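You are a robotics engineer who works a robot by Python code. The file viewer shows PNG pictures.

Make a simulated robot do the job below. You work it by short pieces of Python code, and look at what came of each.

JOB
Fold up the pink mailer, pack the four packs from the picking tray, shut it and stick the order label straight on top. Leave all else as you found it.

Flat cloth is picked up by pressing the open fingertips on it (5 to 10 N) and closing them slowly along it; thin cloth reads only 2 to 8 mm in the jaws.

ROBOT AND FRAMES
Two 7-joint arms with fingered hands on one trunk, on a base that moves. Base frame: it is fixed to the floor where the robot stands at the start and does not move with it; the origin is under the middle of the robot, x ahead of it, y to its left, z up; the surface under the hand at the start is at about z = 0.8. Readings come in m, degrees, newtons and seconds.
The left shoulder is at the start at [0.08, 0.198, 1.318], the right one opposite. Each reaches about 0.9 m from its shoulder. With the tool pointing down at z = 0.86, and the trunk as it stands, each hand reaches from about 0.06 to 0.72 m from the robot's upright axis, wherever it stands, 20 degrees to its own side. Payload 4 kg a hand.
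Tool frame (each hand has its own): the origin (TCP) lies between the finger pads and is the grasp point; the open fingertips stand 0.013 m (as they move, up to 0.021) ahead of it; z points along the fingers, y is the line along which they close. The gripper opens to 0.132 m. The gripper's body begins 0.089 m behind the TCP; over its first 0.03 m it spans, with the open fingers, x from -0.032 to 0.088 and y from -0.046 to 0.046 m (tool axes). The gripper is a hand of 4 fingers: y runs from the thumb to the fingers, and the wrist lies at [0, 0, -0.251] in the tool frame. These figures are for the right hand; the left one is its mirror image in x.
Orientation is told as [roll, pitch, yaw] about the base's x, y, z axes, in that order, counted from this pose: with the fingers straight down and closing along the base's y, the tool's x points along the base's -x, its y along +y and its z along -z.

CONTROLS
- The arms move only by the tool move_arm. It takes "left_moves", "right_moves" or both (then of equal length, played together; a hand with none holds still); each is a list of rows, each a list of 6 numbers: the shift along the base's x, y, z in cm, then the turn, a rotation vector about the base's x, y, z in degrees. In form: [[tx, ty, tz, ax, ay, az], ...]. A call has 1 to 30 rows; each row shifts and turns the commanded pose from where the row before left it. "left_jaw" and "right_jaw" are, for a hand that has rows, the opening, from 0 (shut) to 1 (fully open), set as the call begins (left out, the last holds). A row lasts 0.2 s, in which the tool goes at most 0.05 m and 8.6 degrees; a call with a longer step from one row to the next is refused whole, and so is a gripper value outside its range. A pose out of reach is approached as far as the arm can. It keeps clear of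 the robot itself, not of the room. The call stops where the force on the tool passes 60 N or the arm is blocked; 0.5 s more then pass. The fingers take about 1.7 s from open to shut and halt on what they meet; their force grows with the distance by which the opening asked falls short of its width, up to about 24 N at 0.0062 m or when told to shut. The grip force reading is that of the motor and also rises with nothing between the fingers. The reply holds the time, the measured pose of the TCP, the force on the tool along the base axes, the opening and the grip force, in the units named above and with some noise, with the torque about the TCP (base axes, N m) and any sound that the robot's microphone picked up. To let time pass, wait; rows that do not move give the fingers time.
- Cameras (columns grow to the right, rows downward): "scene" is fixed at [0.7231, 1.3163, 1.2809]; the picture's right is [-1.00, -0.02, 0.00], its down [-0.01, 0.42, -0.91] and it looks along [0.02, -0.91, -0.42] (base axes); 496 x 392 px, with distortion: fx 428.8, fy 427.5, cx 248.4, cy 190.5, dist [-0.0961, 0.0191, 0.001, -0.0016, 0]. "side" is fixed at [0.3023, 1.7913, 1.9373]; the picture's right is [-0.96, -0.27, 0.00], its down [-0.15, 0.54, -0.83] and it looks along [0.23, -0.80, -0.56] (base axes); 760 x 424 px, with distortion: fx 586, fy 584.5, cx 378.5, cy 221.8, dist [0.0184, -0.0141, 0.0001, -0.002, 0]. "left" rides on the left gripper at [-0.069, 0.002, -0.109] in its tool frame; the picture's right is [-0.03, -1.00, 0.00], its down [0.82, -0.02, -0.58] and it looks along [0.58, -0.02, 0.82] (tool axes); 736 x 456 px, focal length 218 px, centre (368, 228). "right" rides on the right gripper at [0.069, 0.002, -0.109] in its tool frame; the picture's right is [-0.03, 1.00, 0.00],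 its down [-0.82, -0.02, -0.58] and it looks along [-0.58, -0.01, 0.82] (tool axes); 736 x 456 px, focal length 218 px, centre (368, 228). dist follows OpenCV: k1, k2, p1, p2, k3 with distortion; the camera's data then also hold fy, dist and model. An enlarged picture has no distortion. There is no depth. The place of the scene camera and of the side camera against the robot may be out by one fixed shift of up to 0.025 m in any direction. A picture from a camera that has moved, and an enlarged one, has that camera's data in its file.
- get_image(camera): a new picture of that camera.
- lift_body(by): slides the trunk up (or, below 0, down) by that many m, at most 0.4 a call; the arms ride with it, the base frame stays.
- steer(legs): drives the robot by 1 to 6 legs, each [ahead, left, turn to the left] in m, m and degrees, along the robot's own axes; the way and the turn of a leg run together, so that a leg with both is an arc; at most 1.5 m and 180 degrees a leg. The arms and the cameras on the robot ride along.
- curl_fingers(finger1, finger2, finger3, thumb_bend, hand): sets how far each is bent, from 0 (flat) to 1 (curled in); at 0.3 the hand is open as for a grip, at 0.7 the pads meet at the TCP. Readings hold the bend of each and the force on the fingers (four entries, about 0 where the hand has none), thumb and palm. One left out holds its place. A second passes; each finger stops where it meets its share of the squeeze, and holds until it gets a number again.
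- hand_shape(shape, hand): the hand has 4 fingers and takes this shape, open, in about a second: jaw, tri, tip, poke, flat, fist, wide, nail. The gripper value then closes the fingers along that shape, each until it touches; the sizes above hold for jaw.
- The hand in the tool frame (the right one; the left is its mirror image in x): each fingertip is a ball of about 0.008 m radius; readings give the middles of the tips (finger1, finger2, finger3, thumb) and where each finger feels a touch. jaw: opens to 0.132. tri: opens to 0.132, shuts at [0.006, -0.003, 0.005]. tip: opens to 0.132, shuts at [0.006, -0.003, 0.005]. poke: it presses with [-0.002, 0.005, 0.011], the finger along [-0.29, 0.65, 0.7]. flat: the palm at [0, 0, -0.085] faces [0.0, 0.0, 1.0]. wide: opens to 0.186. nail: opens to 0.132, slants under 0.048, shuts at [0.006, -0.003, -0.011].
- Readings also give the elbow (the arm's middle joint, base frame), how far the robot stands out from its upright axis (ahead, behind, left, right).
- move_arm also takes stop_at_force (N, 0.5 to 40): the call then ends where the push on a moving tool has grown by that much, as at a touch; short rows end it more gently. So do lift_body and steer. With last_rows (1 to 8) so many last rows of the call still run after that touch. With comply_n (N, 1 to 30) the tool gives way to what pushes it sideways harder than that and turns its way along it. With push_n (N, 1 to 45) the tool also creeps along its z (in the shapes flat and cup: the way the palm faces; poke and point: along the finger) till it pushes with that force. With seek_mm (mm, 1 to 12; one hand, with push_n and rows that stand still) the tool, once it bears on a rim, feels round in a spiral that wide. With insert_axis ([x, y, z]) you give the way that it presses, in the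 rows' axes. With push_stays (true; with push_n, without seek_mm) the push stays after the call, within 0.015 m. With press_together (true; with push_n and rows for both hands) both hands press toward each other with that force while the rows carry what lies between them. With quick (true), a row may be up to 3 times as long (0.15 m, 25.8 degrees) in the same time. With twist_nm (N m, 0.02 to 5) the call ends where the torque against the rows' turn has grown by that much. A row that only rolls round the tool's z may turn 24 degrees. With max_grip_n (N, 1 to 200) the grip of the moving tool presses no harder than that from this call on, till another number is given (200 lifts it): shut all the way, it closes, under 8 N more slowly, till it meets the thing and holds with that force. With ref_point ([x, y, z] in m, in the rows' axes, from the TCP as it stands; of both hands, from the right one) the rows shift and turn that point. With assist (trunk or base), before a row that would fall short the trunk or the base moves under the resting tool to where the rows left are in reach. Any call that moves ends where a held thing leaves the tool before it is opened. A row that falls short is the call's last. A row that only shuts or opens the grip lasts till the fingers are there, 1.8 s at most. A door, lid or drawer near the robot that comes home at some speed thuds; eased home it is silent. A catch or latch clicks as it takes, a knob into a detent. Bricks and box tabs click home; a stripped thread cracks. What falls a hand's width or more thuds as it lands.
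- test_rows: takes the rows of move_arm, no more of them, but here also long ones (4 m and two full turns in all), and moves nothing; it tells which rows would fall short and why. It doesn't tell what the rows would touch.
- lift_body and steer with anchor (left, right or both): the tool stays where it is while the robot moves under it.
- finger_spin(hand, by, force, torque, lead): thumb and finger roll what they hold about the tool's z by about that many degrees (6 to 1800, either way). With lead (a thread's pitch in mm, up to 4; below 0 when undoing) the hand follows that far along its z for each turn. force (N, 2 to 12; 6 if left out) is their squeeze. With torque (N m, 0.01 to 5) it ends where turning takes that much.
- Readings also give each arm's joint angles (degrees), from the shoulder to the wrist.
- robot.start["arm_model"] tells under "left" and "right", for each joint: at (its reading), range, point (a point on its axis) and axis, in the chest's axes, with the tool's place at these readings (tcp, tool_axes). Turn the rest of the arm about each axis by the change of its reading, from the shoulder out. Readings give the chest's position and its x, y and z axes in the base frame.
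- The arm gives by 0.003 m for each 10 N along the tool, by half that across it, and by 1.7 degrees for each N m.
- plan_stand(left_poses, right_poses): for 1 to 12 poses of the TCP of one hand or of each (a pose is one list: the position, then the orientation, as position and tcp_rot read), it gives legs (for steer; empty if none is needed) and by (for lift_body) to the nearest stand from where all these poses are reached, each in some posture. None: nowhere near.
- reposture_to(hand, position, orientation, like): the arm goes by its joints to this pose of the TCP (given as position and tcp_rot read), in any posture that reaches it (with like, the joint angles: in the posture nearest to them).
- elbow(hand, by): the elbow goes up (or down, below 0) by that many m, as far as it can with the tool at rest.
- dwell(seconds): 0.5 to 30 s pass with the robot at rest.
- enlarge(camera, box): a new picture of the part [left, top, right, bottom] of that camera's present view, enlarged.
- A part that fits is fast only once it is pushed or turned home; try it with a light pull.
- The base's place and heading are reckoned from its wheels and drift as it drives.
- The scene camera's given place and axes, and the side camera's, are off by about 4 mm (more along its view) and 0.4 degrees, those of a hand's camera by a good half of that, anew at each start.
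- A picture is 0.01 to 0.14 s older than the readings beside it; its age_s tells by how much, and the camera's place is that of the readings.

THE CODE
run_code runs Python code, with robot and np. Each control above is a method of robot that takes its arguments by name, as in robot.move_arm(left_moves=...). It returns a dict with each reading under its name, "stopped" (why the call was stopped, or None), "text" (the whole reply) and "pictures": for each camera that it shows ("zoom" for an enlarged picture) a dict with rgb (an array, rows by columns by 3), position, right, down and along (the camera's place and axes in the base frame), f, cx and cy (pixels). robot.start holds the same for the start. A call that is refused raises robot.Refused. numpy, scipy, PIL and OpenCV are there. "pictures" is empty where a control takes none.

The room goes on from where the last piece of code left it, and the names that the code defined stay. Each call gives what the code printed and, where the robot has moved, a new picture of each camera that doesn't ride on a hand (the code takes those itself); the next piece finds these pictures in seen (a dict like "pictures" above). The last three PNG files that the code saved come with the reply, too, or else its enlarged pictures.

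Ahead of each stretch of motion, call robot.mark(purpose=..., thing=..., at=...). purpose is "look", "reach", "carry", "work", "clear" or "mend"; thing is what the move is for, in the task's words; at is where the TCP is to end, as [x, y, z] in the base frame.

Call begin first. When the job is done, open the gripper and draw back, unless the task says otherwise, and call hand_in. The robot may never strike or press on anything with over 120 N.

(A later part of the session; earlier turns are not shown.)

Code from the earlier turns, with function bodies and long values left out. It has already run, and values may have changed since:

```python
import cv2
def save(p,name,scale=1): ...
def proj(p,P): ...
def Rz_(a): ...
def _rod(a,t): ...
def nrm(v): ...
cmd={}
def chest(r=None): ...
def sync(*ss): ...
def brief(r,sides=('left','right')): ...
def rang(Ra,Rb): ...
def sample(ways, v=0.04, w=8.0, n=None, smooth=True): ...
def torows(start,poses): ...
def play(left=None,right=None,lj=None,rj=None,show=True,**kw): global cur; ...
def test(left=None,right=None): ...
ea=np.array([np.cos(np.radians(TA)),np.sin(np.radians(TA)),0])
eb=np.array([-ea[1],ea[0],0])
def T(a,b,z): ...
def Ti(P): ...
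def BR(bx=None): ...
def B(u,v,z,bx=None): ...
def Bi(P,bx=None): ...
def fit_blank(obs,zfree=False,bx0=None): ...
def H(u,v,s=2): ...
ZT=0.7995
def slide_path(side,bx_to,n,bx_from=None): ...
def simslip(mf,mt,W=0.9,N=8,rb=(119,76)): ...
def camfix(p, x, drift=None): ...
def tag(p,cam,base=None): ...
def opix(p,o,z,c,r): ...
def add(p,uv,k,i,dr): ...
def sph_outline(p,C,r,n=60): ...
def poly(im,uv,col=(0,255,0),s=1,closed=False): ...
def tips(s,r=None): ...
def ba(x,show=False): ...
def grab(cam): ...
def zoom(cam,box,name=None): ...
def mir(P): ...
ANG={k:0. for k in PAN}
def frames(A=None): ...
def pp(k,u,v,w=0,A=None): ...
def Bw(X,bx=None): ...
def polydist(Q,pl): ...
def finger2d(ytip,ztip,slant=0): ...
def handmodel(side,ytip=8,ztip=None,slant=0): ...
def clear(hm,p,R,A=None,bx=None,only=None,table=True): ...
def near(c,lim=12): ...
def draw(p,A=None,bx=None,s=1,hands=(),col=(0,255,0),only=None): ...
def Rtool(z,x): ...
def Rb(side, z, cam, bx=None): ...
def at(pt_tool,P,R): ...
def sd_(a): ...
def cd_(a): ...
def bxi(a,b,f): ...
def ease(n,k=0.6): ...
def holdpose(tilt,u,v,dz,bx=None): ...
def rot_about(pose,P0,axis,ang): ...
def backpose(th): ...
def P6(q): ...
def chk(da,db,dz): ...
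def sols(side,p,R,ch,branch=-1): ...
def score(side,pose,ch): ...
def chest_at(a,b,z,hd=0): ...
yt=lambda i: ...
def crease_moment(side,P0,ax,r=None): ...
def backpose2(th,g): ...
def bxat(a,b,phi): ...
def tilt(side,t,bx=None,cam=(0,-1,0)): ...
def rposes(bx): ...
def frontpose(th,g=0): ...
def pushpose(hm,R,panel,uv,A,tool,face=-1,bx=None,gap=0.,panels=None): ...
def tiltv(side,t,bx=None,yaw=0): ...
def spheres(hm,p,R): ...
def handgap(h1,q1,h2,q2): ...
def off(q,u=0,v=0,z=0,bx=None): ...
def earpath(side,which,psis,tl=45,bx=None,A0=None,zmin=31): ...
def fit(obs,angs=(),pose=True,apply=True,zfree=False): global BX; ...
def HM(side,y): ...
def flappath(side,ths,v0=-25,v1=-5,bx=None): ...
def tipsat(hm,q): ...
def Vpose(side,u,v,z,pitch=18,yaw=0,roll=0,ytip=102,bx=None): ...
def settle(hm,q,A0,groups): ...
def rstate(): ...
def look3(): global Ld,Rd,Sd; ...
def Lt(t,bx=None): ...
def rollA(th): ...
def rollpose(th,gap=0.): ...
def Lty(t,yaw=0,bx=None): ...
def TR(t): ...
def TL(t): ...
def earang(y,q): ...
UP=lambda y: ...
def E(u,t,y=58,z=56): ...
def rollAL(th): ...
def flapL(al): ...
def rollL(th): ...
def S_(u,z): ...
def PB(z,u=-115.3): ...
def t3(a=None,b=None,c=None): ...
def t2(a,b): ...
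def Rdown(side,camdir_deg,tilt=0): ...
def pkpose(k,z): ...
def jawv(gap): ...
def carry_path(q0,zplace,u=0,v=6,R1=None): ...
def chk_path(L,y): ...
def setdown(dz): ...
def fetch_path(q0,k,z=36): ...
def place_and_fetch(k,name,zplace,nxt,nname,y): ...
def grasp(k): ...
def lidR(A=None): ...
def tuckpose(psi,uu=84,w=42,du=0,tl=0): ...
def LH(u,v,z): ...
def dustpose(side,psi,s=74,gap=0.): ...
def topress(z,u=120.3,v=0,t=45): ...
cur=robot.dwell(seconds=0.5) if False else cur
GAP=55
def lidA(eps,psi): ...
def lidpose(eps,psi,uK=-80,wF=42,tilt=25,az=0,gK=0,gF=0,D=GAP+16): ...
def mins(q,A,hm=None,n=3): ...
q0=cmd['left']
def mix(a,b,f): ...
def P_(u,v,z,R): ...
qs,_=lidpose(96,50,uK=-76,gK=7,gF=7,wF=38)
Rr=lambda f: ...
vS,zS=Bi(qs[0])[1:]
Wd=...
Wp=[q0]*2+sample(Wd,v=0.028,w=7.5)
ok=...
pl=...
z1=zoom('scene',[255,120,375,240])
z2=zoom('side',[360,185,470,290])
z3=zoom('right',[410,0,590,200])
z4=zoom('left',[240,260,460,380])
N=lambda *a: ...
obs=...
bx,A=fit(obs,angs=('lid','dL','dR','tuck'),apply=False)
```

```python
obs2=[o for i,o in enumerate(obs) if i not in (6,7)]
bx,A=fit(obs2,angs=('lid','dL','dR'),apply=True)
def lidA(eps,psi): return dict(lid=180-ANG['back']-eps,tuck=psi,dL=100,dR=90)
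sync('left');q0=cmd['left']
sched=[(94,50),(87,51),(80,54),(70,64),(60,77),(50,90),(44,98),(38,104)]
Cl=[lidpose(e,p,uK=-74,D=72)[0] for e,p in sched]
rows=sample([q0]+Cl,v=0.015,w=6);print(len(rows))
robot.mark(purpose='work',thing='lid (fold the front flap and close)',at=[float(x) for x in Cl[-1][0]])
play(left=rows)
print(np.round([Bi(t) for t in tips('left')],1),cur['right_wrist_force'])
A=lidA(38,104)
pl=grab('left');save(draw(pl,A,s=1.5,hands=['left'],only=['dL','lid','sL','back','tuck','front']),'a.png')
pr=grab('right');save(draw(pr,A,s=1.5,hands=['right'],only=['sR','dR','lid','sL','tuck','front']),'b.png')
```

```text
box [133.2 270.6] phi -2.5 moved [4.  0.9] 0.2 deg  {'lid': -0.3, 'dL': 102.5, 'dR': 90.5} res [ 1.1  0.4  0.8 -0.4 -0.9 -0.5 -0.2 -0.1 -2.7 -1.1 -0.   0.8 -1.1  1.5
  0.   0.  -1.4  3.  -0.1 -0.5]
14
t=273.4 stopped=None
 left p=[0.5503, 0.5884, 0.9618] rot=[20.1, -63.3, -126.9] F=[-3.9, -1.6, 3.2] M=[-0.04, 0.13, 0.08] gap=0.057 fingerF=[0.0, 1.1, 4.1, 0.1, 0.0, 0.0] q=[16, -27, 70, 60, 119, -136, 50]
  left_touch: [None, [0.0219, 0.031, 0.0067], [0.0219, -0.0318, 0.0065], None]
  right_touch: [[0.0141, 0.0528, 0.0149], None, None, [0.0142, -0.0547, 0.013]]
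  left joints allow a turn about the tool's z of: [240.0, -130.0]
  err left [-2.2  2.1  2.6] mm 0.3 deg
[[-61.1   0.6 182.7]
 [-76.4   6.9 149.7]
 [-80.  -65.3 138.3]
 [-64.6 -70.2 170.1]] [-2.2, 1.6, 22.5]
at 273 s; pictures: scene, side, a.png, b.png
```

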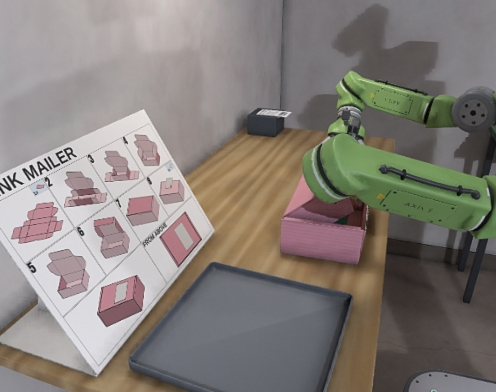

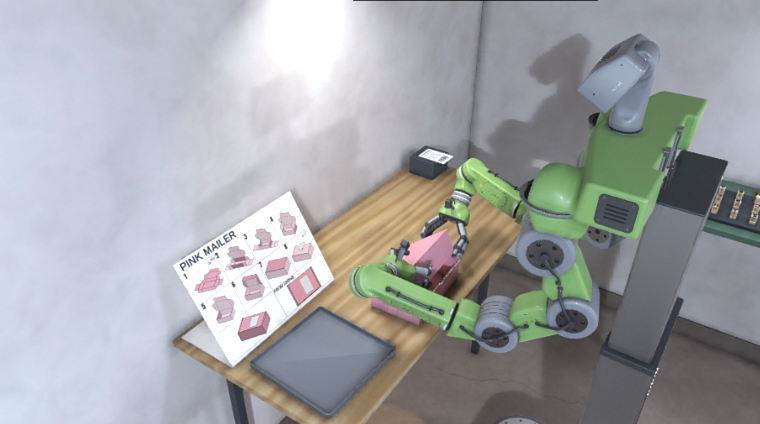

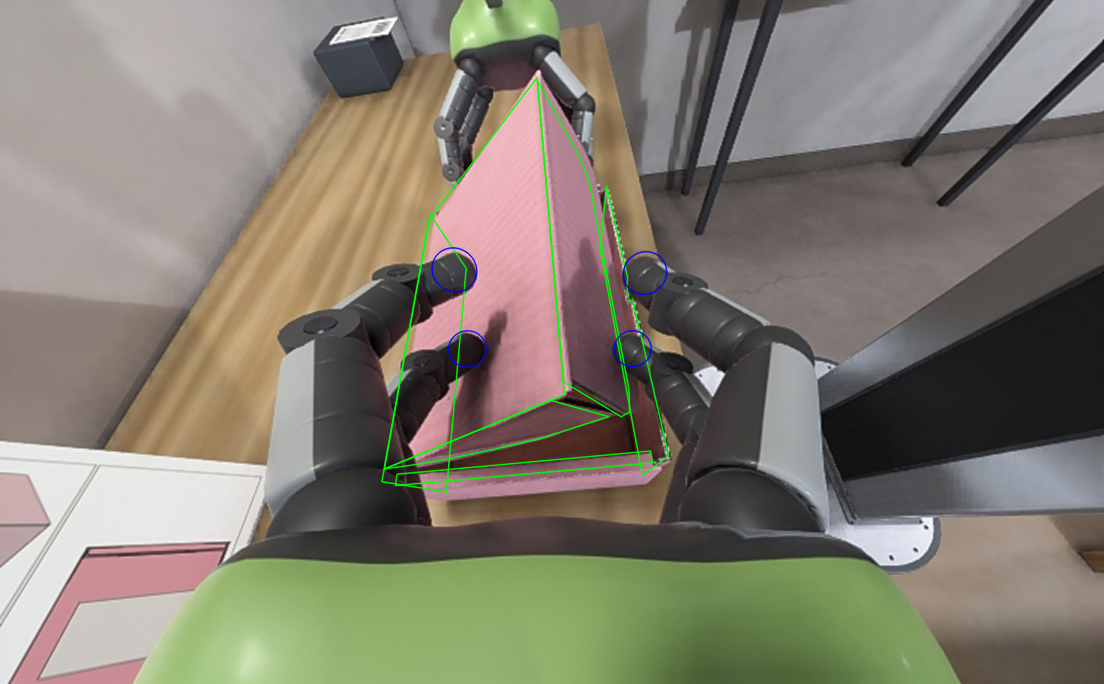

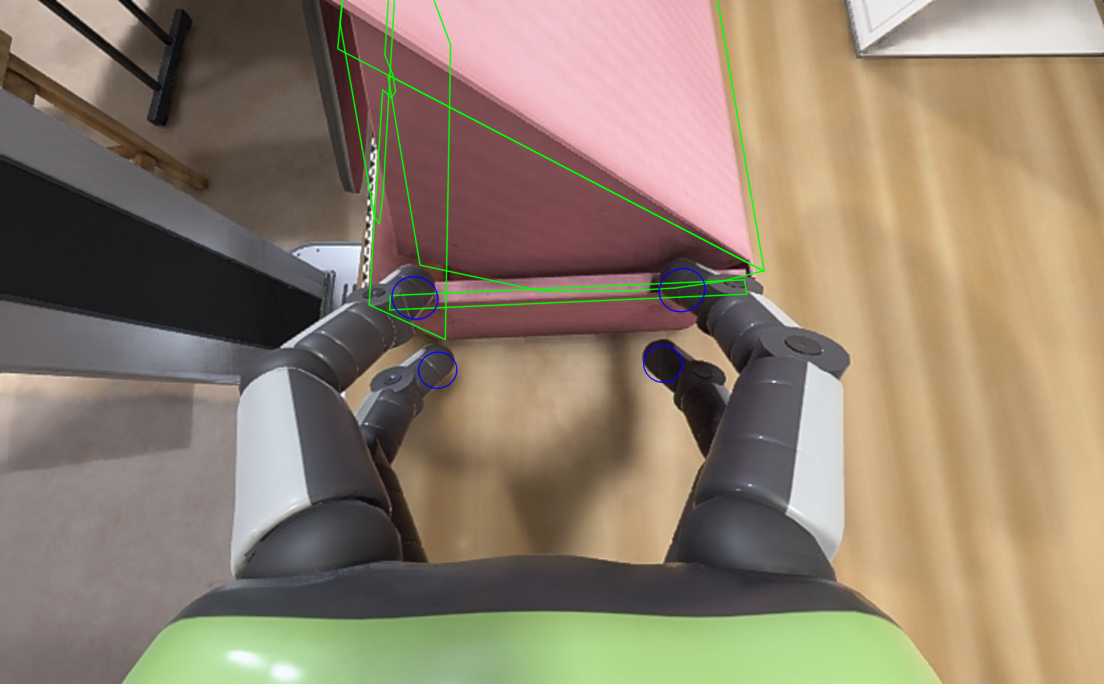

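```python
zl=zoom('left',[330,220,480,340]);zr=zoom('right',[170,0,330,220]);zs=zoom('side',[375,215,475,325]);zc=zoom('scene',[270,160,380,270])
A=lidA(38,104)
save(np.hstack([zl['rgb'],draw(zl,A,only=['lid','sL','tuck','front','dL'])]),'a.png')
save(np.hstack([zr['rgb'],draw(zr,A,only=['lid','sR','tuck','front'])]),'b.png')
save(np.hstack([zs['rgb'],zc['rgb']]) if zs['rgb'].shape[0]==zc['rgb'].shape[0] else np.hstack([zs['rgb'][:388],zc['rgb'][:388]]),'c.png')
```

```text
at 273 s; pictures: a.png, b.png, c.png
```

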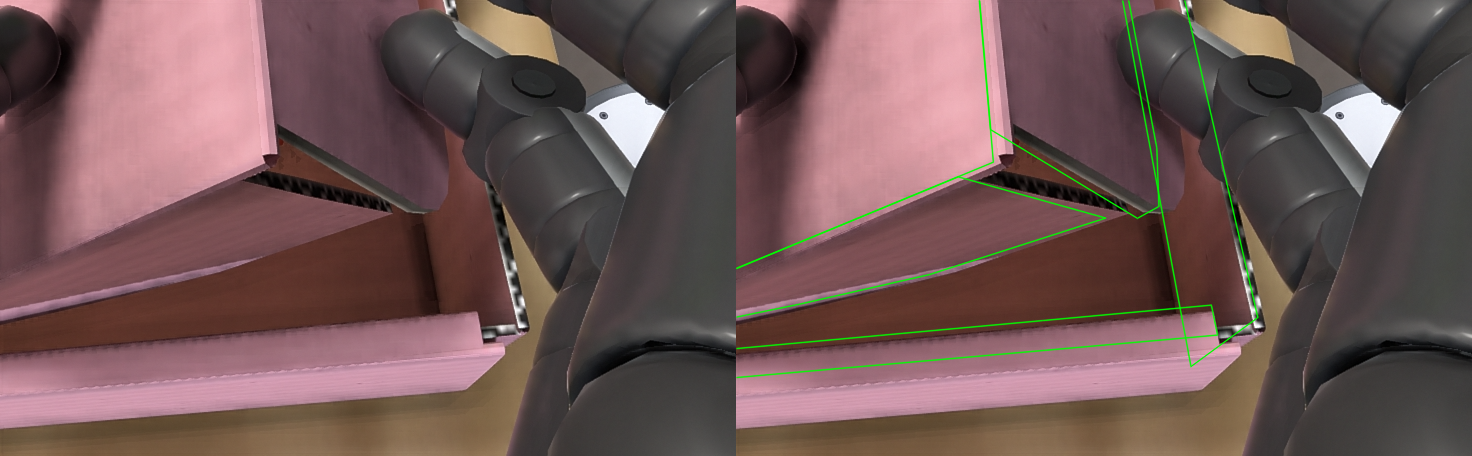

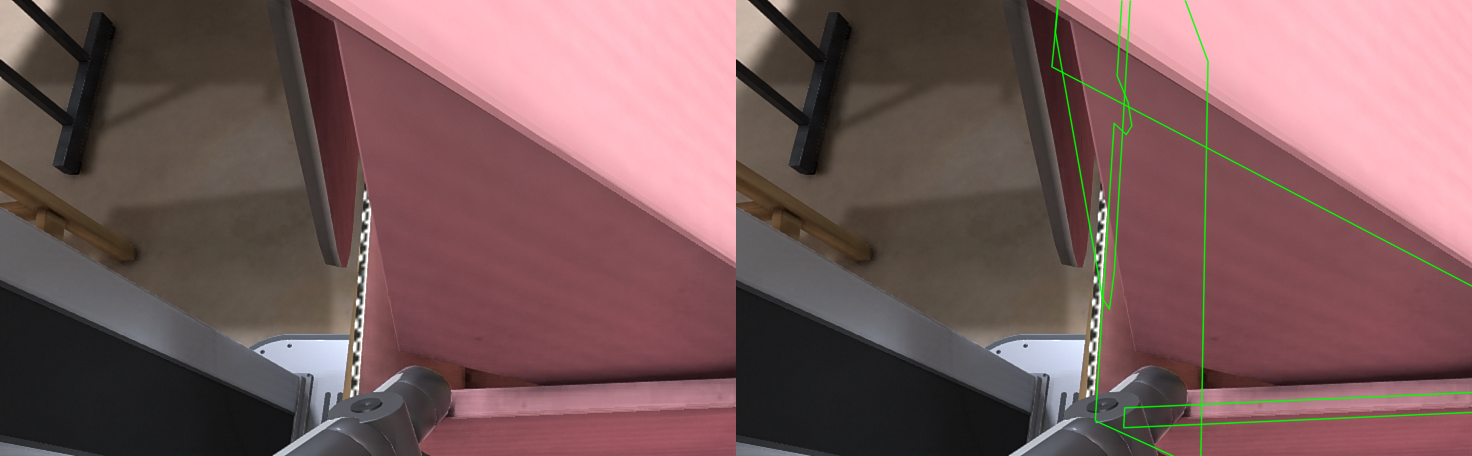

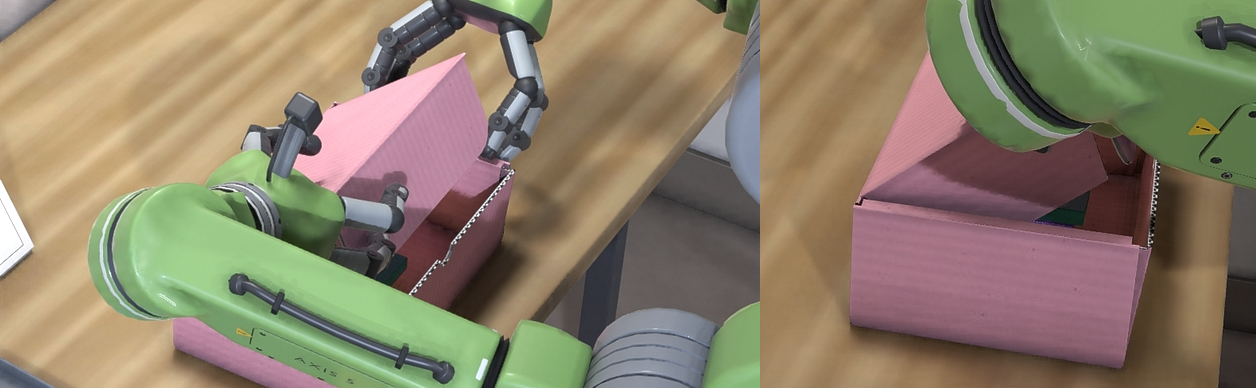

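```python
ANG.update(lidA(38,104))
obs=[(zl,N(270,160),'lid',(-110,303.5,0)),(zl,N(412,210),'tuck',(-105.5,356,0)),(zl,N(447,197),'tuck',(-86,376,-1.5)),(zl,N(523,330),'front',(-117,-153,0)),
(zl,N(388,212),'dL',(-177.5,273.3,0)),(zl,N(478,314),'sL',(-203.7,-73.5,0)),
(zs,N(464,55),'lid',(110,303.5,0)),(zs,N(513,170),'front',(117,-153,0)),(pl,N(538,72)/1.5,'lid',(110,303.5,0)),(pl,N(607,187)/1.5,'front',(117,-153,0)),
(zr,N(337,266),'tuck',(100,370,0)),(zr,N(400,350),'dR',(177.5,273.3,0)),(pr,N(752,262)/1.5,'lid',(110,153,0)),(zc,N(862-760,197),'lid',(-110,153,0))]
bx,A=fit(obs,angs=('lid','back','front','tuck','dL','dR'),apply=False)
Fm=frames(A)
f=lambda k,P:np.round(Fm[k][0]@N(*P)+Fm[k][1],1)
print('eps',180-A['back']-A['lid'],'hinge',f('lid',(0,153,0)),'corner',f('lid',(0,303.5,0)),'tip',f('tuck',(0,376,0)),'front top',f('front',(0,-153,0)))
```

```text
box [132.6 272.8] phi -2.3 moved [-2.3 -0.6] -0.2 deg  {'lid': 51.2, 'back': 88.6, 'front': 85.6, 'tuck': 104.3, 'dL': 101.4, 'dR': 89.4} res [ -0.7   0.7   1.6   1.9   0.5 -10.4  -0.   -0.1   0.3  -0.1   0.    0.6
  -0.2  -0.3  -0.1   1.1   0.2  -1.8  -0.1  -0.    1.3   4.5   0.3   0.
  -1.    1.9  -2.    1.6]
eps 40.23179916659522 hinge [ 0.  78.4 78. ] corner [  0.  -36.5 175.2] tip [  0.  -68.2 110. ] front top [  0.  -82.4  77.8]
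at 273 s; pictures: none, as the robot has not moved
```

```python
BX=bx;ANG.update(A);ANG['back']=89
def lidA(eps,psi): return dict(lid=180-ANG['back']-eps,tuck=psi,dL=101,dR=90)
sync('left');q0=cmd['left']
Kn=Bi(tips('left')[1]);Fm=frames(lidA(40,104));print('K on lid',np.round((Kn-Fm['lid'][1])@Fm['lid'][0]-[0,153,0],1),'F on tuck',np.round((Bi(tips('left')[2])-Fm['tuck'][1])@Fm['tuck'][0]-[0,303.5,0],1))
C1=[lidpose(e,p,uK=-74.5,D=73,wF=w)[0] for e,p,w in [(34,106,40),(28,107,40),(22,107,40)]]
sK=lidpose(22,107,uK=-74.5,D=73,wF=40)[1];print(sK)
Rend=tiltv('left',62)
def kpose(eps,R,s=sK,uK=-74.5):
    Fm=frames(lidA(eps,95));return at([18,36.5,5],Bw(Fm['lid'][0]@N(uK,153+s,-9.5)+Fm['lid'][1]),R)
C2=[kpose(e,mix(C1[-1],(0,Rend),f)[1]) for e,f in [(17,.27),(12,.55),(7,.8),(3,.93),(0,1)]]
for q,(e,p) in zip(C1+C2,[(34,106),(28,107),(22,107),(17,97),(12,94),(7,91),(3,88),(0,86)]):
    print(e,np.round([Bi(q[0]+q[1]@N(*t)/1000) for t in ([18,36.5,5],[18,-36.5,5])]).tolist(),mins(q,lidA(e,p),n=5))
rows=sample([q0]+C1+C2,v=0.008,w=4);print(len(rows));r=test(left=rows)
```

```text
K on lid [-74.2 100.2  -9.5] F on tuck [-77.5  44.8  -8.8]
96.8146037068096
34 [[-74.0, 3.0, 140.0], [-80.0, -68.0, 127.0]] [('tuck', -0.9, 'f3T'), ('lid', -0.7, 'f2T'), ('dL', 14.5, 'f3m'), ('front', 43.2, 'f3T'), ('sL', 47.4, 'f3m')]
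28 [[-74.0, -3.0, 131.0], [-84.0, -72.0, 111.0]] [('tuck', -0.9, 'f3T'), ('lid', -0.7, 'f2T'), ('dL', 12.2, 'f3d'), ('front', 27.0, 'f3T'), ('sL', 30.8, 'f3m')]
22 [[-74.0, -8.0, 123.0], [-87.0, -75.0, 95.0]] [('tuck', -0.9, 'f3T'), ('lid', -0.7, 'f2T'), ('dL', 10.9, 'f3d'), ('front', 11.2, 'f3T'), ('sL', 14.5, 'f3m')]
17 [[-75.0, -12.0, 115.0], [-84.0, -81.0, 95.0]] [('lid', -0.5, 'f2T'), ('tuck', -0.0, 'f3T'), ('front', 9.3, 'f3T'), ('dL', 15.5, 'f2m'), ('sL', 17.8, 'f3m')]
12 [[-75.0, -15.0, 107.0], [-81.0, -87.0, 95.0]] [('lid', -0.4, 'f2T'), ('tuck', 4.5, 'f3T'), ('front', 9.3, 'f3T'), ('dL', 15.4, 'f2m'), ('sL', 22.1, 'f3m')]
7 [[-75.0, -17.0, 99.0], [-77.0, -90.0, 94.0]] [('lid', -0.2, 'f2T'), ('tuck', 7.4, 'f3T'), ('front', 8.7, 'f3T'), ('dL', 15.2, 'f2m'), ('eFL', 25.2, 'f3m')]
3 [[-75.0, -18.0, 93.0], [-75.0, -91.0, 91.0]] [('lid', -0.1, 'f2T'), ('front', 6.4, 'f3T'), ('tuck', 9.0, 'f3T'), ('dL', 14.9, 'f2m'), ('sL', 19.6, 'f2m')]
0 [[-75.0, -19.0, 87.0], [-75.0, -92.0, 87.0]] [('lid', 0.0, 'f2T'), ('front', 4.1, 'f3T'), ('tuck', 11.3, 'f3T'), ('dL', 14.6, 'f2m'), ('sL', 15.0, 'f2m')]
12
every row is in reach
left fingertips at the last pose, as now bent (base frame): [[0.561, 0.571, 0.917], [0.565, 0.588, 0.885], [0.495, 0.606, 0.885], [0.491, 0.59, 0.917]]
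at 273 s; pictures: scene, side
```

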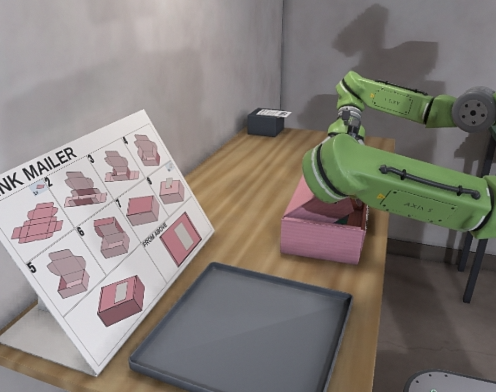

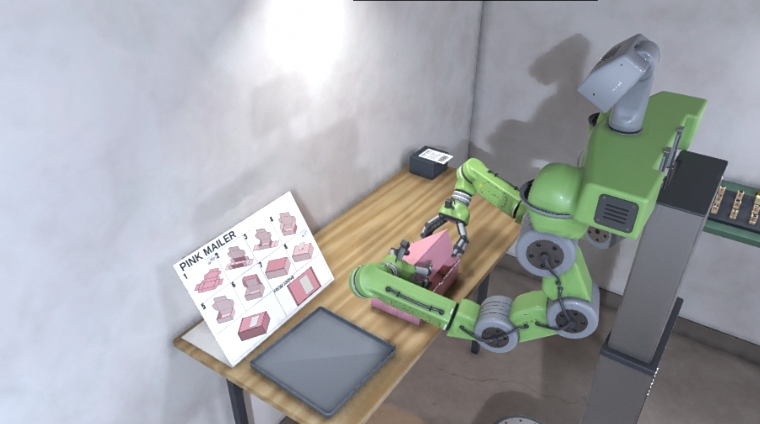

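```python
C1=[lidpose(e,p,uK=-74.5,D=73,wF=w)[0] for e,p,w in [(34,105.5,42.5),(28,106.5,42),(22,106.5,42)]]
sK=lidpose(22,106.5,uK=-74.5,D=73,wF=42)[1];print(sK)
R0=tiltv('left',62);Rend=max([R0@Rz_(a) for a in (7,-7)],key=lambda R:-(R[2,1]))
C2=[kpose(e,mix(C1[-1],(0,Rend),f)[1],s=sK) for e,f in [(17,.24),(12,.48),(7,.72),(3,.9),(0,1)]]
for q,(e,p) in zip(C1+C2,[(34,106),(28,107),(22,107),(17,97),(12,94),(7,91),(3,88),(0,86)]):
    print(e,np.round([Bi(q[0]+q[1]@N(*t)/1000) for t in ([18,36.5,5],[18,-36.5,5])]).tolist(),mins(q,lidA(e,p),n=4))
rows=sample([q0]+C1+C2,v=0.008,w=4);print(len(rows))
robot.mark(purpose='work',thing='lid (shut it)',at=[float(x) for x in C2[-1][0]])
play(left=rows,stop_at_force=12)
print(np.round([Bi(t) for t in tips('left')],1),cur['right_wrist_force'])
A=lidA(0,86)
pl=grab('left');save(draw(pl,A,s=1.5,hands=['left'],only=['lid','sL','front']),'a.png')
pr=grab('right');save(draw(pr,A,s=1.5,hands=['right'],only=['sR','lid','front']),'b.png')
```

```text
98.94397558746788
34 [[-75.0, 1.0, 141.0], [-82.0, -69.0, 125.0]] [('lid', -0.7, 'f2T'), ('tuck', -0.5, 'f3T'), ('dL', 14.4, 'f3d'), ('front', 40.8, 'f3T')]
28 [[-75.0, -4.0, 132.0], [-85.0, -73.0, 109.0]] [('lid', -0.7, 'f2T'), ('tuck', -0.5, 'f3T'), ('dL', 12.3, 'f3d'), ('front', 25.1, 'f3T')]
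22 [[-74.0, -10.0, 124.0], [-89.0, -75.0, 93.0]] [('lid', -0.7, 'f2T'), ('tuck', -0.5, 'f3T'), ('front', 9.3, 'f3T'), ('dL', 11.1, 'f3d')]
17 [[-75.0, -14.0, 116.0], [-85.0, -83.0, 94.0]] [('lid', -0.6, 'f2T'), ('tuck', 1.5, 'f3T'), ('front', 8.8, 'f3T'), ('dL', 15.5, 'f2m')]
12 [[-74.0, -17.0, 108.0], [-80.0, -89.0, 95.0]] [('lid', -0.4, 'f2T'), ('tuck', 6.7, 'f3T'), ('front', 10.3, 'f3T'), ('dL', 15.3, 'f2m')]
7 [[-74.0, -19.0, 99.0], [-76.0, -92.0, 96.0]] [('lid', -0.2, 'f2T'), ('tuck', 10.0, 'f3T'), ('front', 12.1, 'f3T'), ('dL', 14.9, 'f2m')]
3 [[-75.0, -20.0, 93.0], [-72.0, -93.0, 97.0]] [('lid', 0.0, 'f2T'), ('front', 12.7, 'f3T'), ('tuck', 13.2, 'f3T'), ('dL', 14.3, 'f2m')]
0 [[-74.0, -21.0, 87.0], [-70.0, -94.0, 95.0]] [('lid', 0.1, 'f2T'), ('front', 11.6, 'f3T'), ('dL', 13.9, 'f2m'), ('sL', 14.0, 'f2m')]
14
t=277.3 stopped=None
 left p=[0.5273, 0.5919, 0.9077] rot=[-12.5, -61.0, -90.9] F=[0.0, 0.7, 0.8] M=[0.02, -0.08, -0.01] gap=0.055 fingerF=[0.1, 1.3, 0.1, 0.0, 0.1, 0.0] q=[15, -32, 69, 61, 111, -132, 56]
  left_touch: [None, [0.0233, 0.0323, 0.0138], None, None]
  right_touch: [[0.0133, 0.0532, 0.0134], None, None, [0.0137, -0.0568, 0.0129]]
  left joints allow a turn about the tool's z of: [250.0, -110.0]
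  err left [ 1.2  1.4 -1.3] mm 0.3 deg
[[-59.7 -16.6 118.7]
 [-76.1 -24.9  86.5]
 [-72.1 -91.4  93.7]
 [-54.4 -88.2 124.8]] [-1.5, 1.4, 23.2]
at 277 s; pictures: scene, side, a.png, b.png
```

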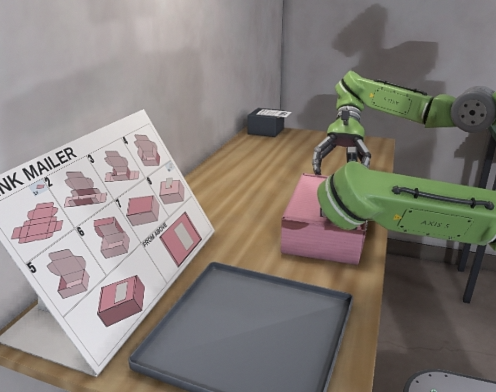

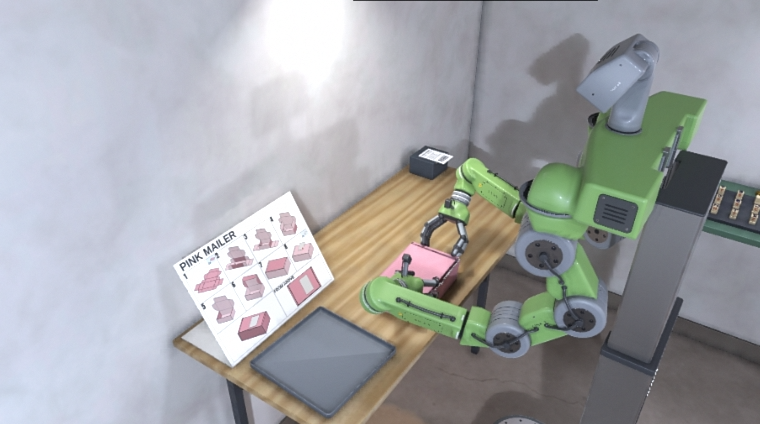

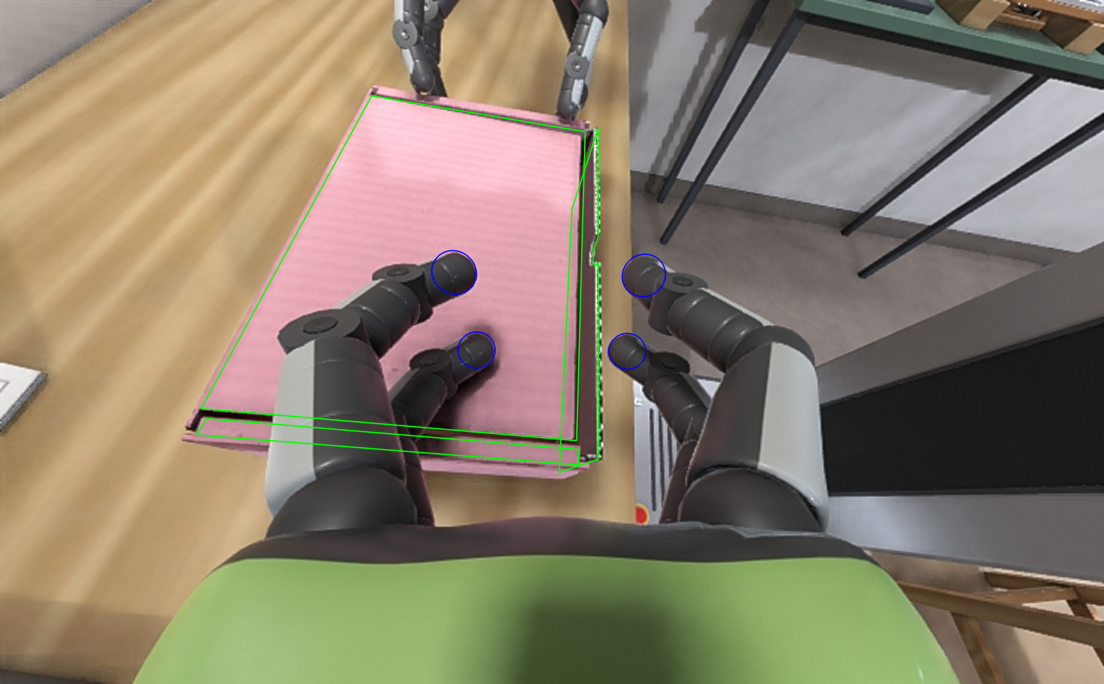

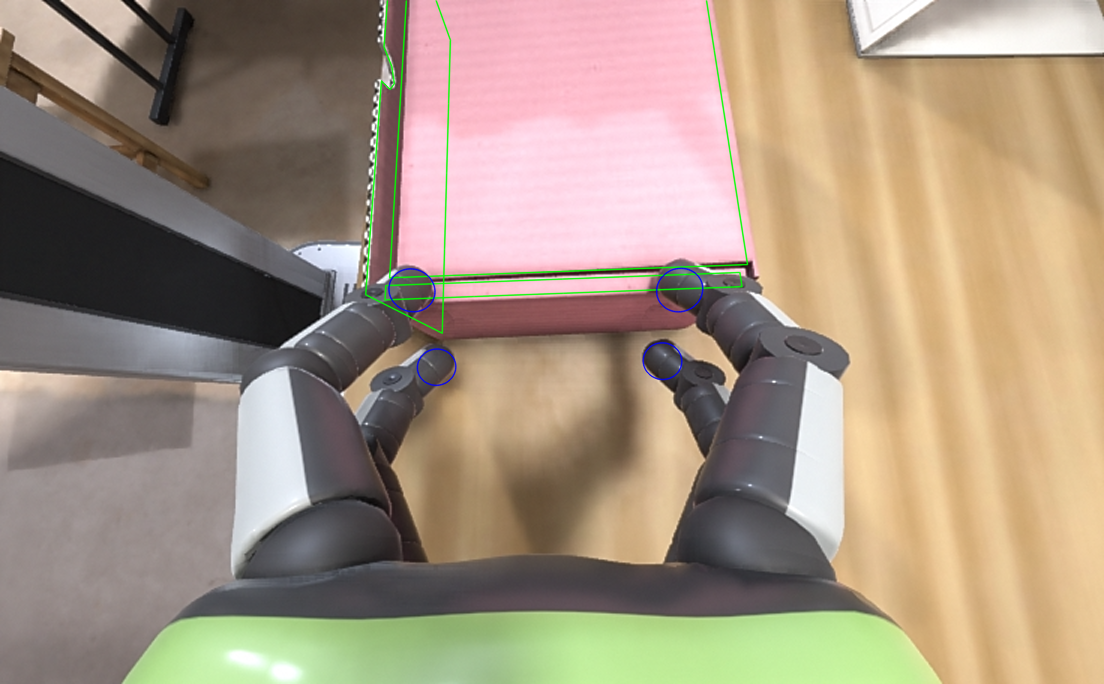

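```python
q0=cmd['left'];q1=off(q0,z=-3)
robot.mark(purpose='work',thing='lid (press home)',at=[float(x) for x in q1[0]])
play(left=sample([q0,q1],n=2)+[q1]*2,stop_at_force=7)
print(np.round([Bi(t) for t in tips('left')],1))
zl0=zoom('left',[100,40,460,330]);zc0=zoom('scene',[270,160,380,270])
q0=cmd['left'];q2=off(q0,z=28)
robot.mark(purpose='clear',thing='lid',at=[float(x) for x in q2[0]])
play(left=sample([q0,off(q0,z=8)],n=3)+sample([off(q0,z=8),q2],n=2))
print(np.round([Bi(t) for t in tips('left')],1))
A=lidA(0,86)
pl=grab('left');save(draw(pl,A,s=1.5,hands=['left'],only=['lid','sL','front']),'a.png')
pr=grab('right');save(draw(pr,A,s=1.5,hands=['right'],only=['sR','lid','front']),'b.png')
zc=zoom('scene',[270,160,380,270]);save(np.hstack([zc0['rgb'],zc['rgb']]),'c.png')
```

```text
t=278.6 stopped=None
 left p=[0.5274, 0.5916, 0.9073] rot=[-12.2, -61.1, -91.3] F=[-3.3, 0.6, 7.2] M=[-0.03, -0.1, -0.02] gap=0.055 fingerF=[0.0, 6.9, 0.0, 0.0, 0.0, 0.0] q=[15, -32, 69, 61, 111, -131, 56]
  left_mean force: [-2.5, 0.06, 6.83]
  left_touch: [None, [0.0232, 0.0323, 0.014], None, None]
  right_mean force: [-1.57, 1.28, 21.59]
  right_touch: [[0.0141, 0.0542, 0.014], None, None, [0.0145, -0.056, 0.0128]]
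  left joints allow a turn about the tool's z of: [250.0, -120.0]
  err left [1.3 1.1 1.3] mm 0.5 deg
[[-59.3 -16.5 118.4]
 [-75.7 -24.7  86.2]
 [-71.9 -91.2  93.2]
 [-54.2 -88.1 124.3]]
t=280.1 stopped=None
 left p=[0.5301, 0.592, 0.9326] rot=[-12.7, -61.0, -90.6] F=[-0.4, -0.2, -0.4] M=[-0.03, -0.01, 0.01] gap=0.056 fingerF=[0.0, 0.0, 0.0, 0.0, 0.0, 0.1] q=[15, -34, 74, 61, 113, -134, 61]
  right_touch: [[0.0136, 0.0528, 0.0135], None, None, [0.014, -0.0559, 0.0128]]
  left joints allow a turn about the tool's z of: [250.0, -90.0]
  err left [ 4.   1.5 -1.4] mm 0.2 deg
[[-60.6 -13.9 143.6]
 [-76.5 -18.8 111.3]
 [-72.8 -88.8 118.6]
 [-55.1 -85.4 149.7]]
at 280 s; pictures: scene, side, a.png, b.png, c.png
```

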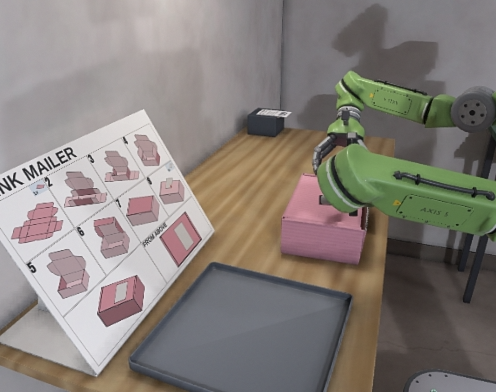

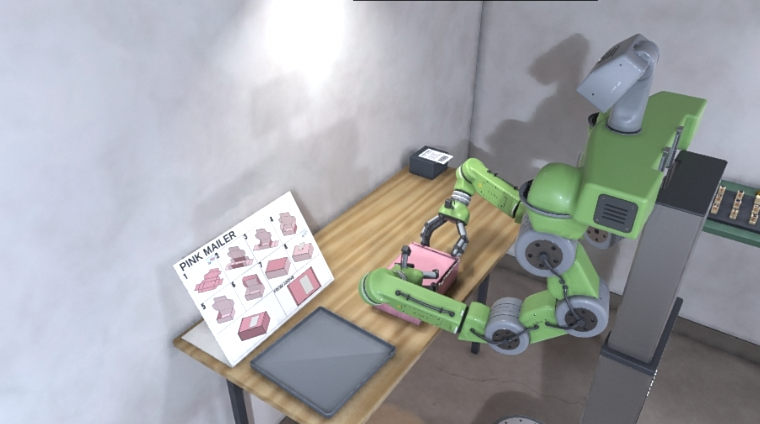

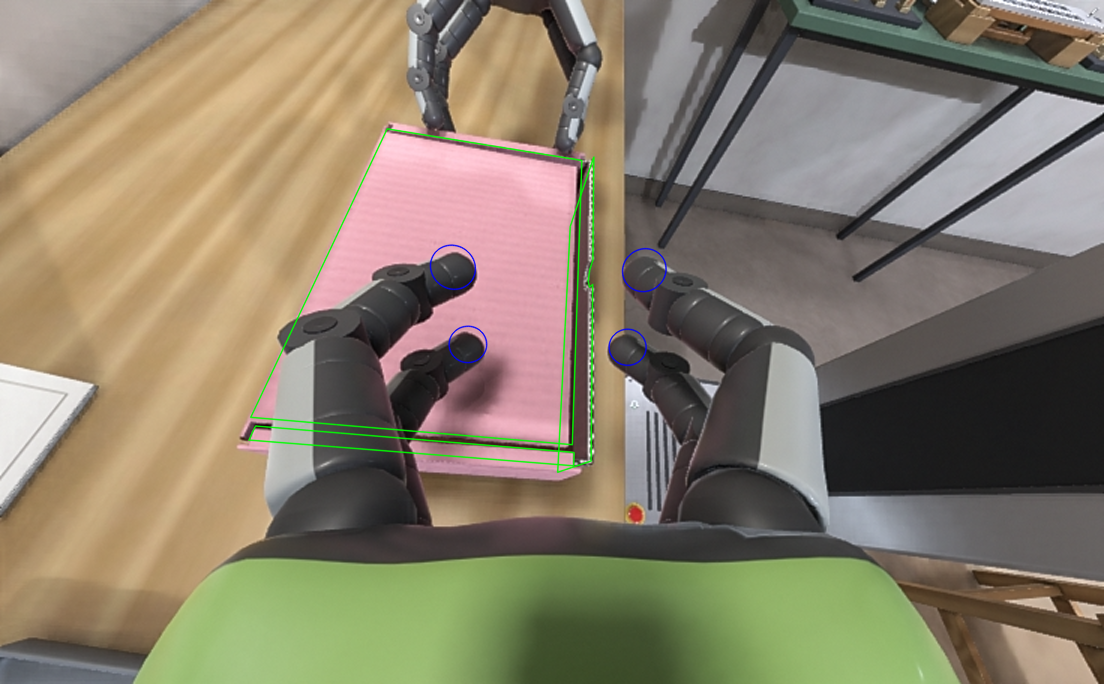

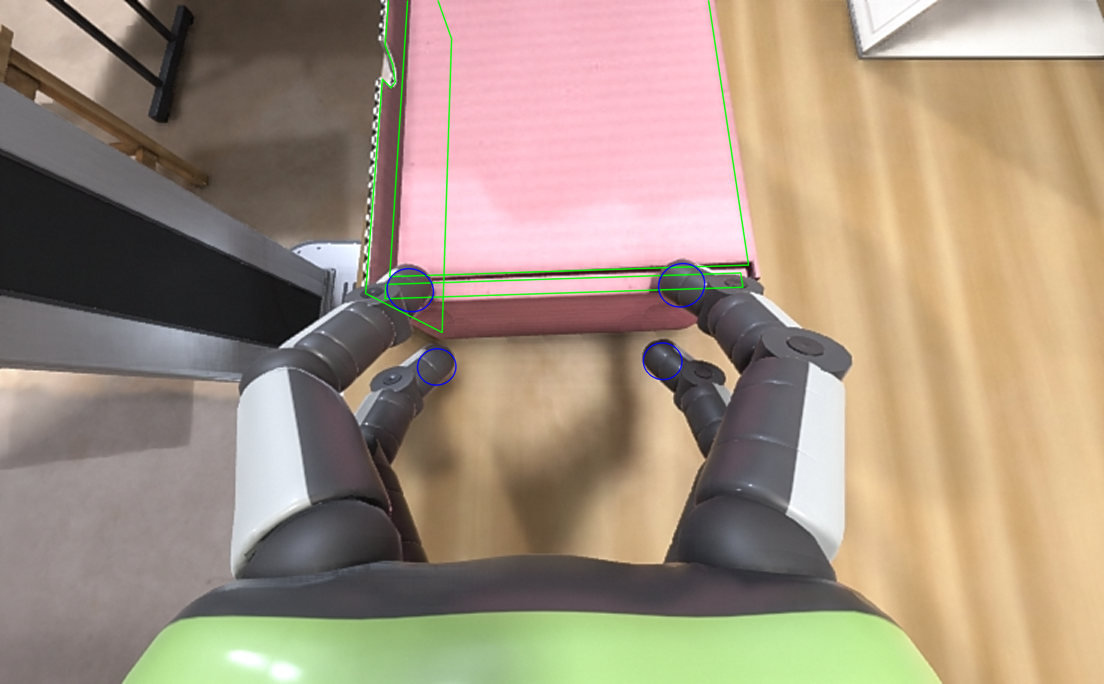

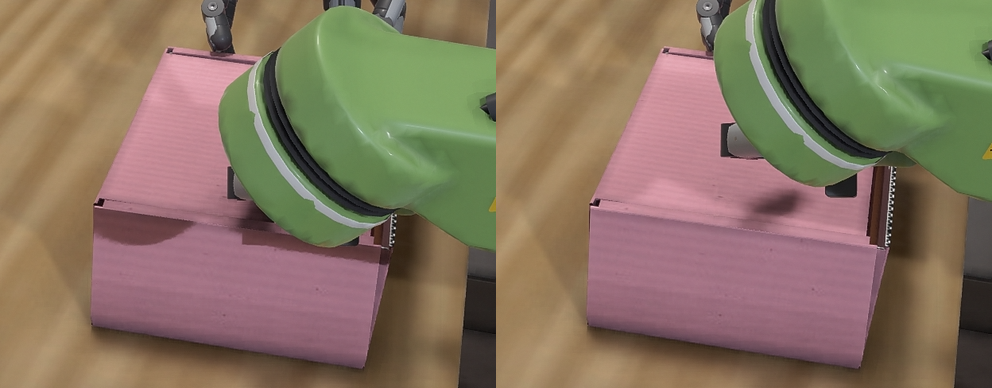

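```python
def linkframes(side,q,ch):
    am=robot.start['arm_model'][side];R=np.eye(3);t=np.zeros(3);out=[]
    for i in range(7):
        P=np.array(am['point'][i]);ax=nrm(am['axis'][i]);Ri=_rod(ax,np.radians(q[i]-am['at'][i]))
        Pw=ch[0]+ch[1]@(R@P+t);aw=ch[1]@R@ax
        t=t+R@(P-Ri@P);R=R@Ri;out.append((Pw,aw))
    return out
zc=zoom('scene',[280,60,496,260]);zs=zoom('side',[340,140,620,370])
ims=[]
for p in (zc,zs):
    im=cv2.resize(p['rgb'],None,fx=2,fy=2)
    for sd in ('left','right'):
        L=linkframes(sd,cur[sd+'_joint angles'],chest());W=L[5][0]
        for j,col in ((4,(255,0,0)),(5,(0,0,255)),(6,(255,255,0))):
            pts=np.array([W+L[j][1]*d/1000 for d in range(-100,101,25)]);uv=proj(p,pts);poly(im,uv,col,2)
            for k,x in enumerate(uv): cv2.circle(im,tuple(int(c) for c in x*2),5 if k==8 else 2,col,-1)
        poly(im,sph_outline(p,W,0.06),(255,255,255),2)
    ims.append(im)
save(ims[0],'a.png');save(ims[1],'b.png')
```

```text
at 280 s; pictures: a.png, b.png
```

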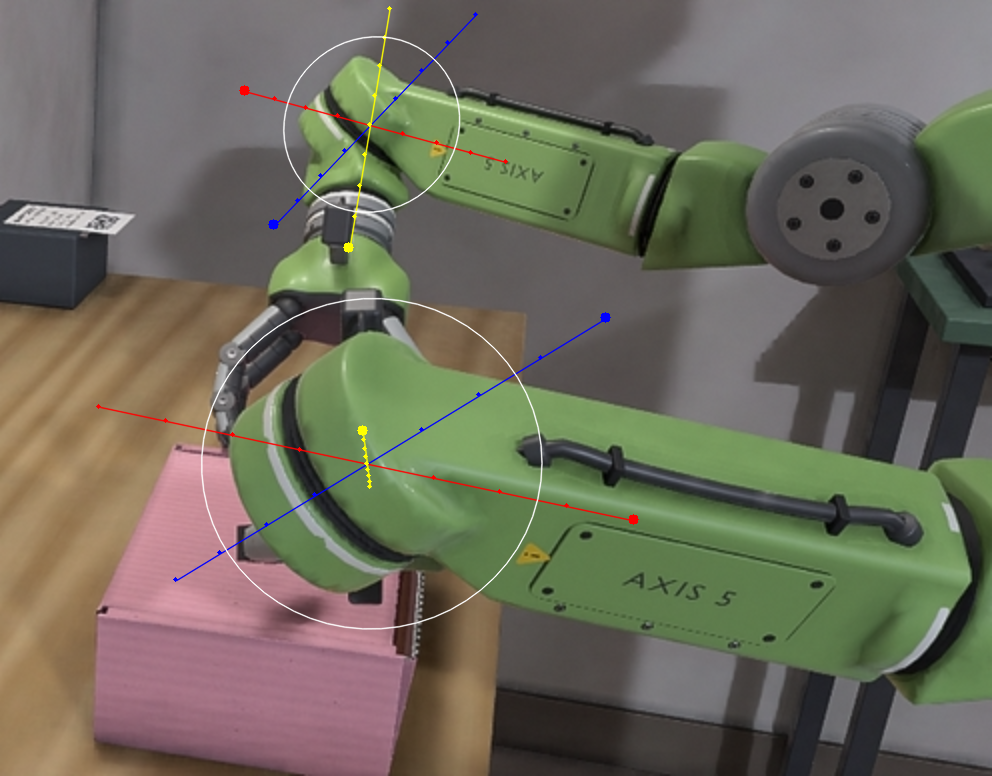

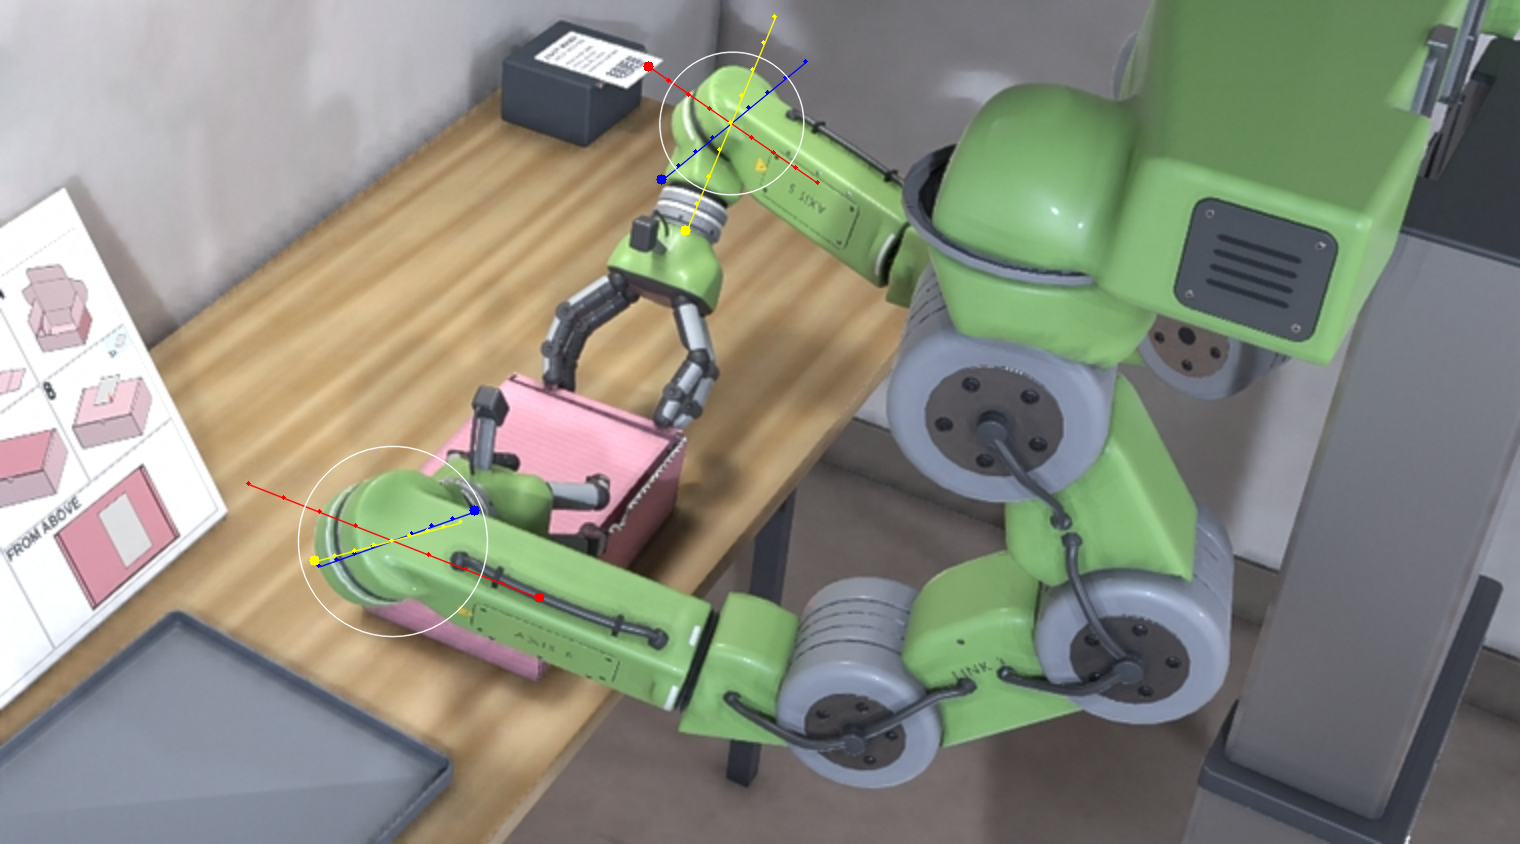

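```python
ANG.update(lidA(-0.8,86));ANG['back']=88;ANG['lid']=92.8
hmR=HM('right',8.3)
def Rpick(up):   # up=+1: fingers on top, camera to the left
    return Rtool(ea,eb*up)
def placepose(th,up,dl=101.5,vfar=62,u=0,zl=79.7,gap=0):
    z=BR()@N(0,cd_(th),-sd_(th));x=BR()@N(-up,0,0);R=Rtool(z,x)
    return at([0,0,5+dl],B(u,vfar,zl+gap),R)
for th in (16,19,22,25):
    q=placepose(th,1);print(th,np.round(Bi(q[0])),near(clear(hmR,*q),30),near(clear(HM('right',13),*q),30))
for up in (1,-1):
    qk=at([0,0,5],T(400,-395,74),Rpick(up));qp=placepose(22,up)
    W,r=spheres(HM('right',22),*qk);print('lowest',np.round(min((W[:,2]-ZT)*1000-r)))
    for a0,b0,zc in [(-346,60,1.274),(-346,-50,1.274),(-346,-150,1.274),(-346,278,1.12)]:
        o=sols('right',*qk,chest_at(a0,b0,zc));print(' pick',up,a0,b0,zc,[(int(m),np.round(q).astype(int).tolist()) for m,q in o[:2]])
    for a0,b0,zc in [(-346,278,1.274),(-420,278,1.274),(-420,330,1.274),(-480,330,1.274),(-480,400,1.274)]:
        o=sols('right',*qp,chest_at(a0,b0,zc));print(' place',up,a0,b0,zc,[(int(m),np.round(q).astype(int).tolist()) for m,q in o[:2]])
```

```text
16 [  0. -40. 109.] {'front': (-2.3, 'thm'), 'lid': (2.8, 'thm'), 'tuck': (3.4, 'thm')} {'front': (-4.3, 'thm'), 'lid': (0.3, 'thm'), 'tuck': (1.3, 'thm')}
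19 [  0. -39. 114.] {'front': (4.4, 'thp'), 'lid': (9.3, 'thm'), 'tuck': (10.2, 'thm')} {'front': (2.6, 'thm'), 'lid': (7.0, 'thm'), 'tuck': (7.8, 'f3m')}
22 [  0. -37. 120.] {'front': (11.7, 'f3p'), 'lid': (16.0, 'f3m'), 'tuck': (16.9, 'f3m')} {'front': (9.5, 'f3p'), 'lid': (13.6, 'thm'), 'tuck': (14.6, 'thm')}
25 [ -0. -35. 125.] {'front': (19.2, 'f3p'), 'lid': (22.7, 'thm'), 'tuck': (23.8, 'thm')} {'front': (16.9, 'f3p'), 'lid': (20.4, 'thm'), 'tuck': (21.5, 'f3m')}
lowest 16.0
 pick 1 -346 60 1.274 [(29, [32, 29, 9, 31, 131, -44, -115]), (28, [32, 29, 10, 30, 132, -44, -115])]
 pick 1 -346 -50 1.274 [(33, [20, 12, 17, 47, 131, -28, -119]), (32, [20, 12, 18, 46, 131, -28, -119])]
 pick 1 -346 -150 1.274 [(17, [7, 19, -9, 72, 146, -13, -140]), (15, [7, 13, 2, 65, 148, -13, -142])]
 pick 1 -346 278 1.12 []
 place 1 -346 278 1.274 [(29, [-54, -37, 31, 110, -34, -74, 80]), (27, [-54, -28, 16, 120, -32, -76, 78])]
 place 1 -420 278 1.274 [(35, [-42, -31, 38, 98, -30, -63, 67]), (34, [-42, -19, 16, 112, -27, -66, 64])]
 place 1 -420 330 1.274 [(30, [-33, -36, 36, 105, -25, -55, 56]), (29, [-33, -24, 15, 117, -22, -59, 54])]
 place 1 -480 330 1.274 [(40, [-26, -26, 36, 96, -19, -52, 47]), (39, [-26, -27, 38, 95, -19, -52, 48])]
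 place 1 -480 400 1.274 [(36, [-13, -30, 35, 101, -4, -46, 28]), (35, [-13, -31, 36, 100, -4, -45, 28])]
lowest 16.0
 pick -1 -346 60 1.274 [(31, [32, 30, 6, 34, 130, -43, 66]), (31, [32, 30, 6, 33, 130, -43, 66])]
 pick -1 -346 -50 1.274 [(35, [20, 14, 12, 51, 128, -27, 63]), (34, [20, 13, 14, 49, 129, -27, 62])]
 pick -1 -346 -150 1.274 [(17, [7, 17, -5, 70, 147, -13, 39]), (17, [7, 17, -6, 70, 147, -13, 39])]
 pick -1 -346 278 1.12 []
 place -1 -346 278 1.274 [(29, [-54, -36, 30, 111, -34, -75, -101]), (29, [-54, -30, 20, 117, -33, -76, -102])]
 place -1 -420 278 1.274 [(39, [-42, -27, 30, 103, -29, -64, -115]), (37, [-42, -28, 33, 101, -29, -64, -114])]
 place -1 -420 330 1.274 [(34, [-33, -31, 28, 110, -23, -57, -125]), (33, [-33, -33, 31, 108, -24, -56, -125])]
 place -1 -480 330 1.274 [(38, [-26, -23, 31, 99, -18, -53, -133]), (38, [-26, -22, 29, 101, -17, -54, -133])]
 place -1 -480 400 1.274 [(21, [-13, -43, 59, 84, -8, -38, -151]), (20, [-13, -45, 62, 82, -9, -37, -151])]
at 280 s; pictures: none, as the robot has not moved
```

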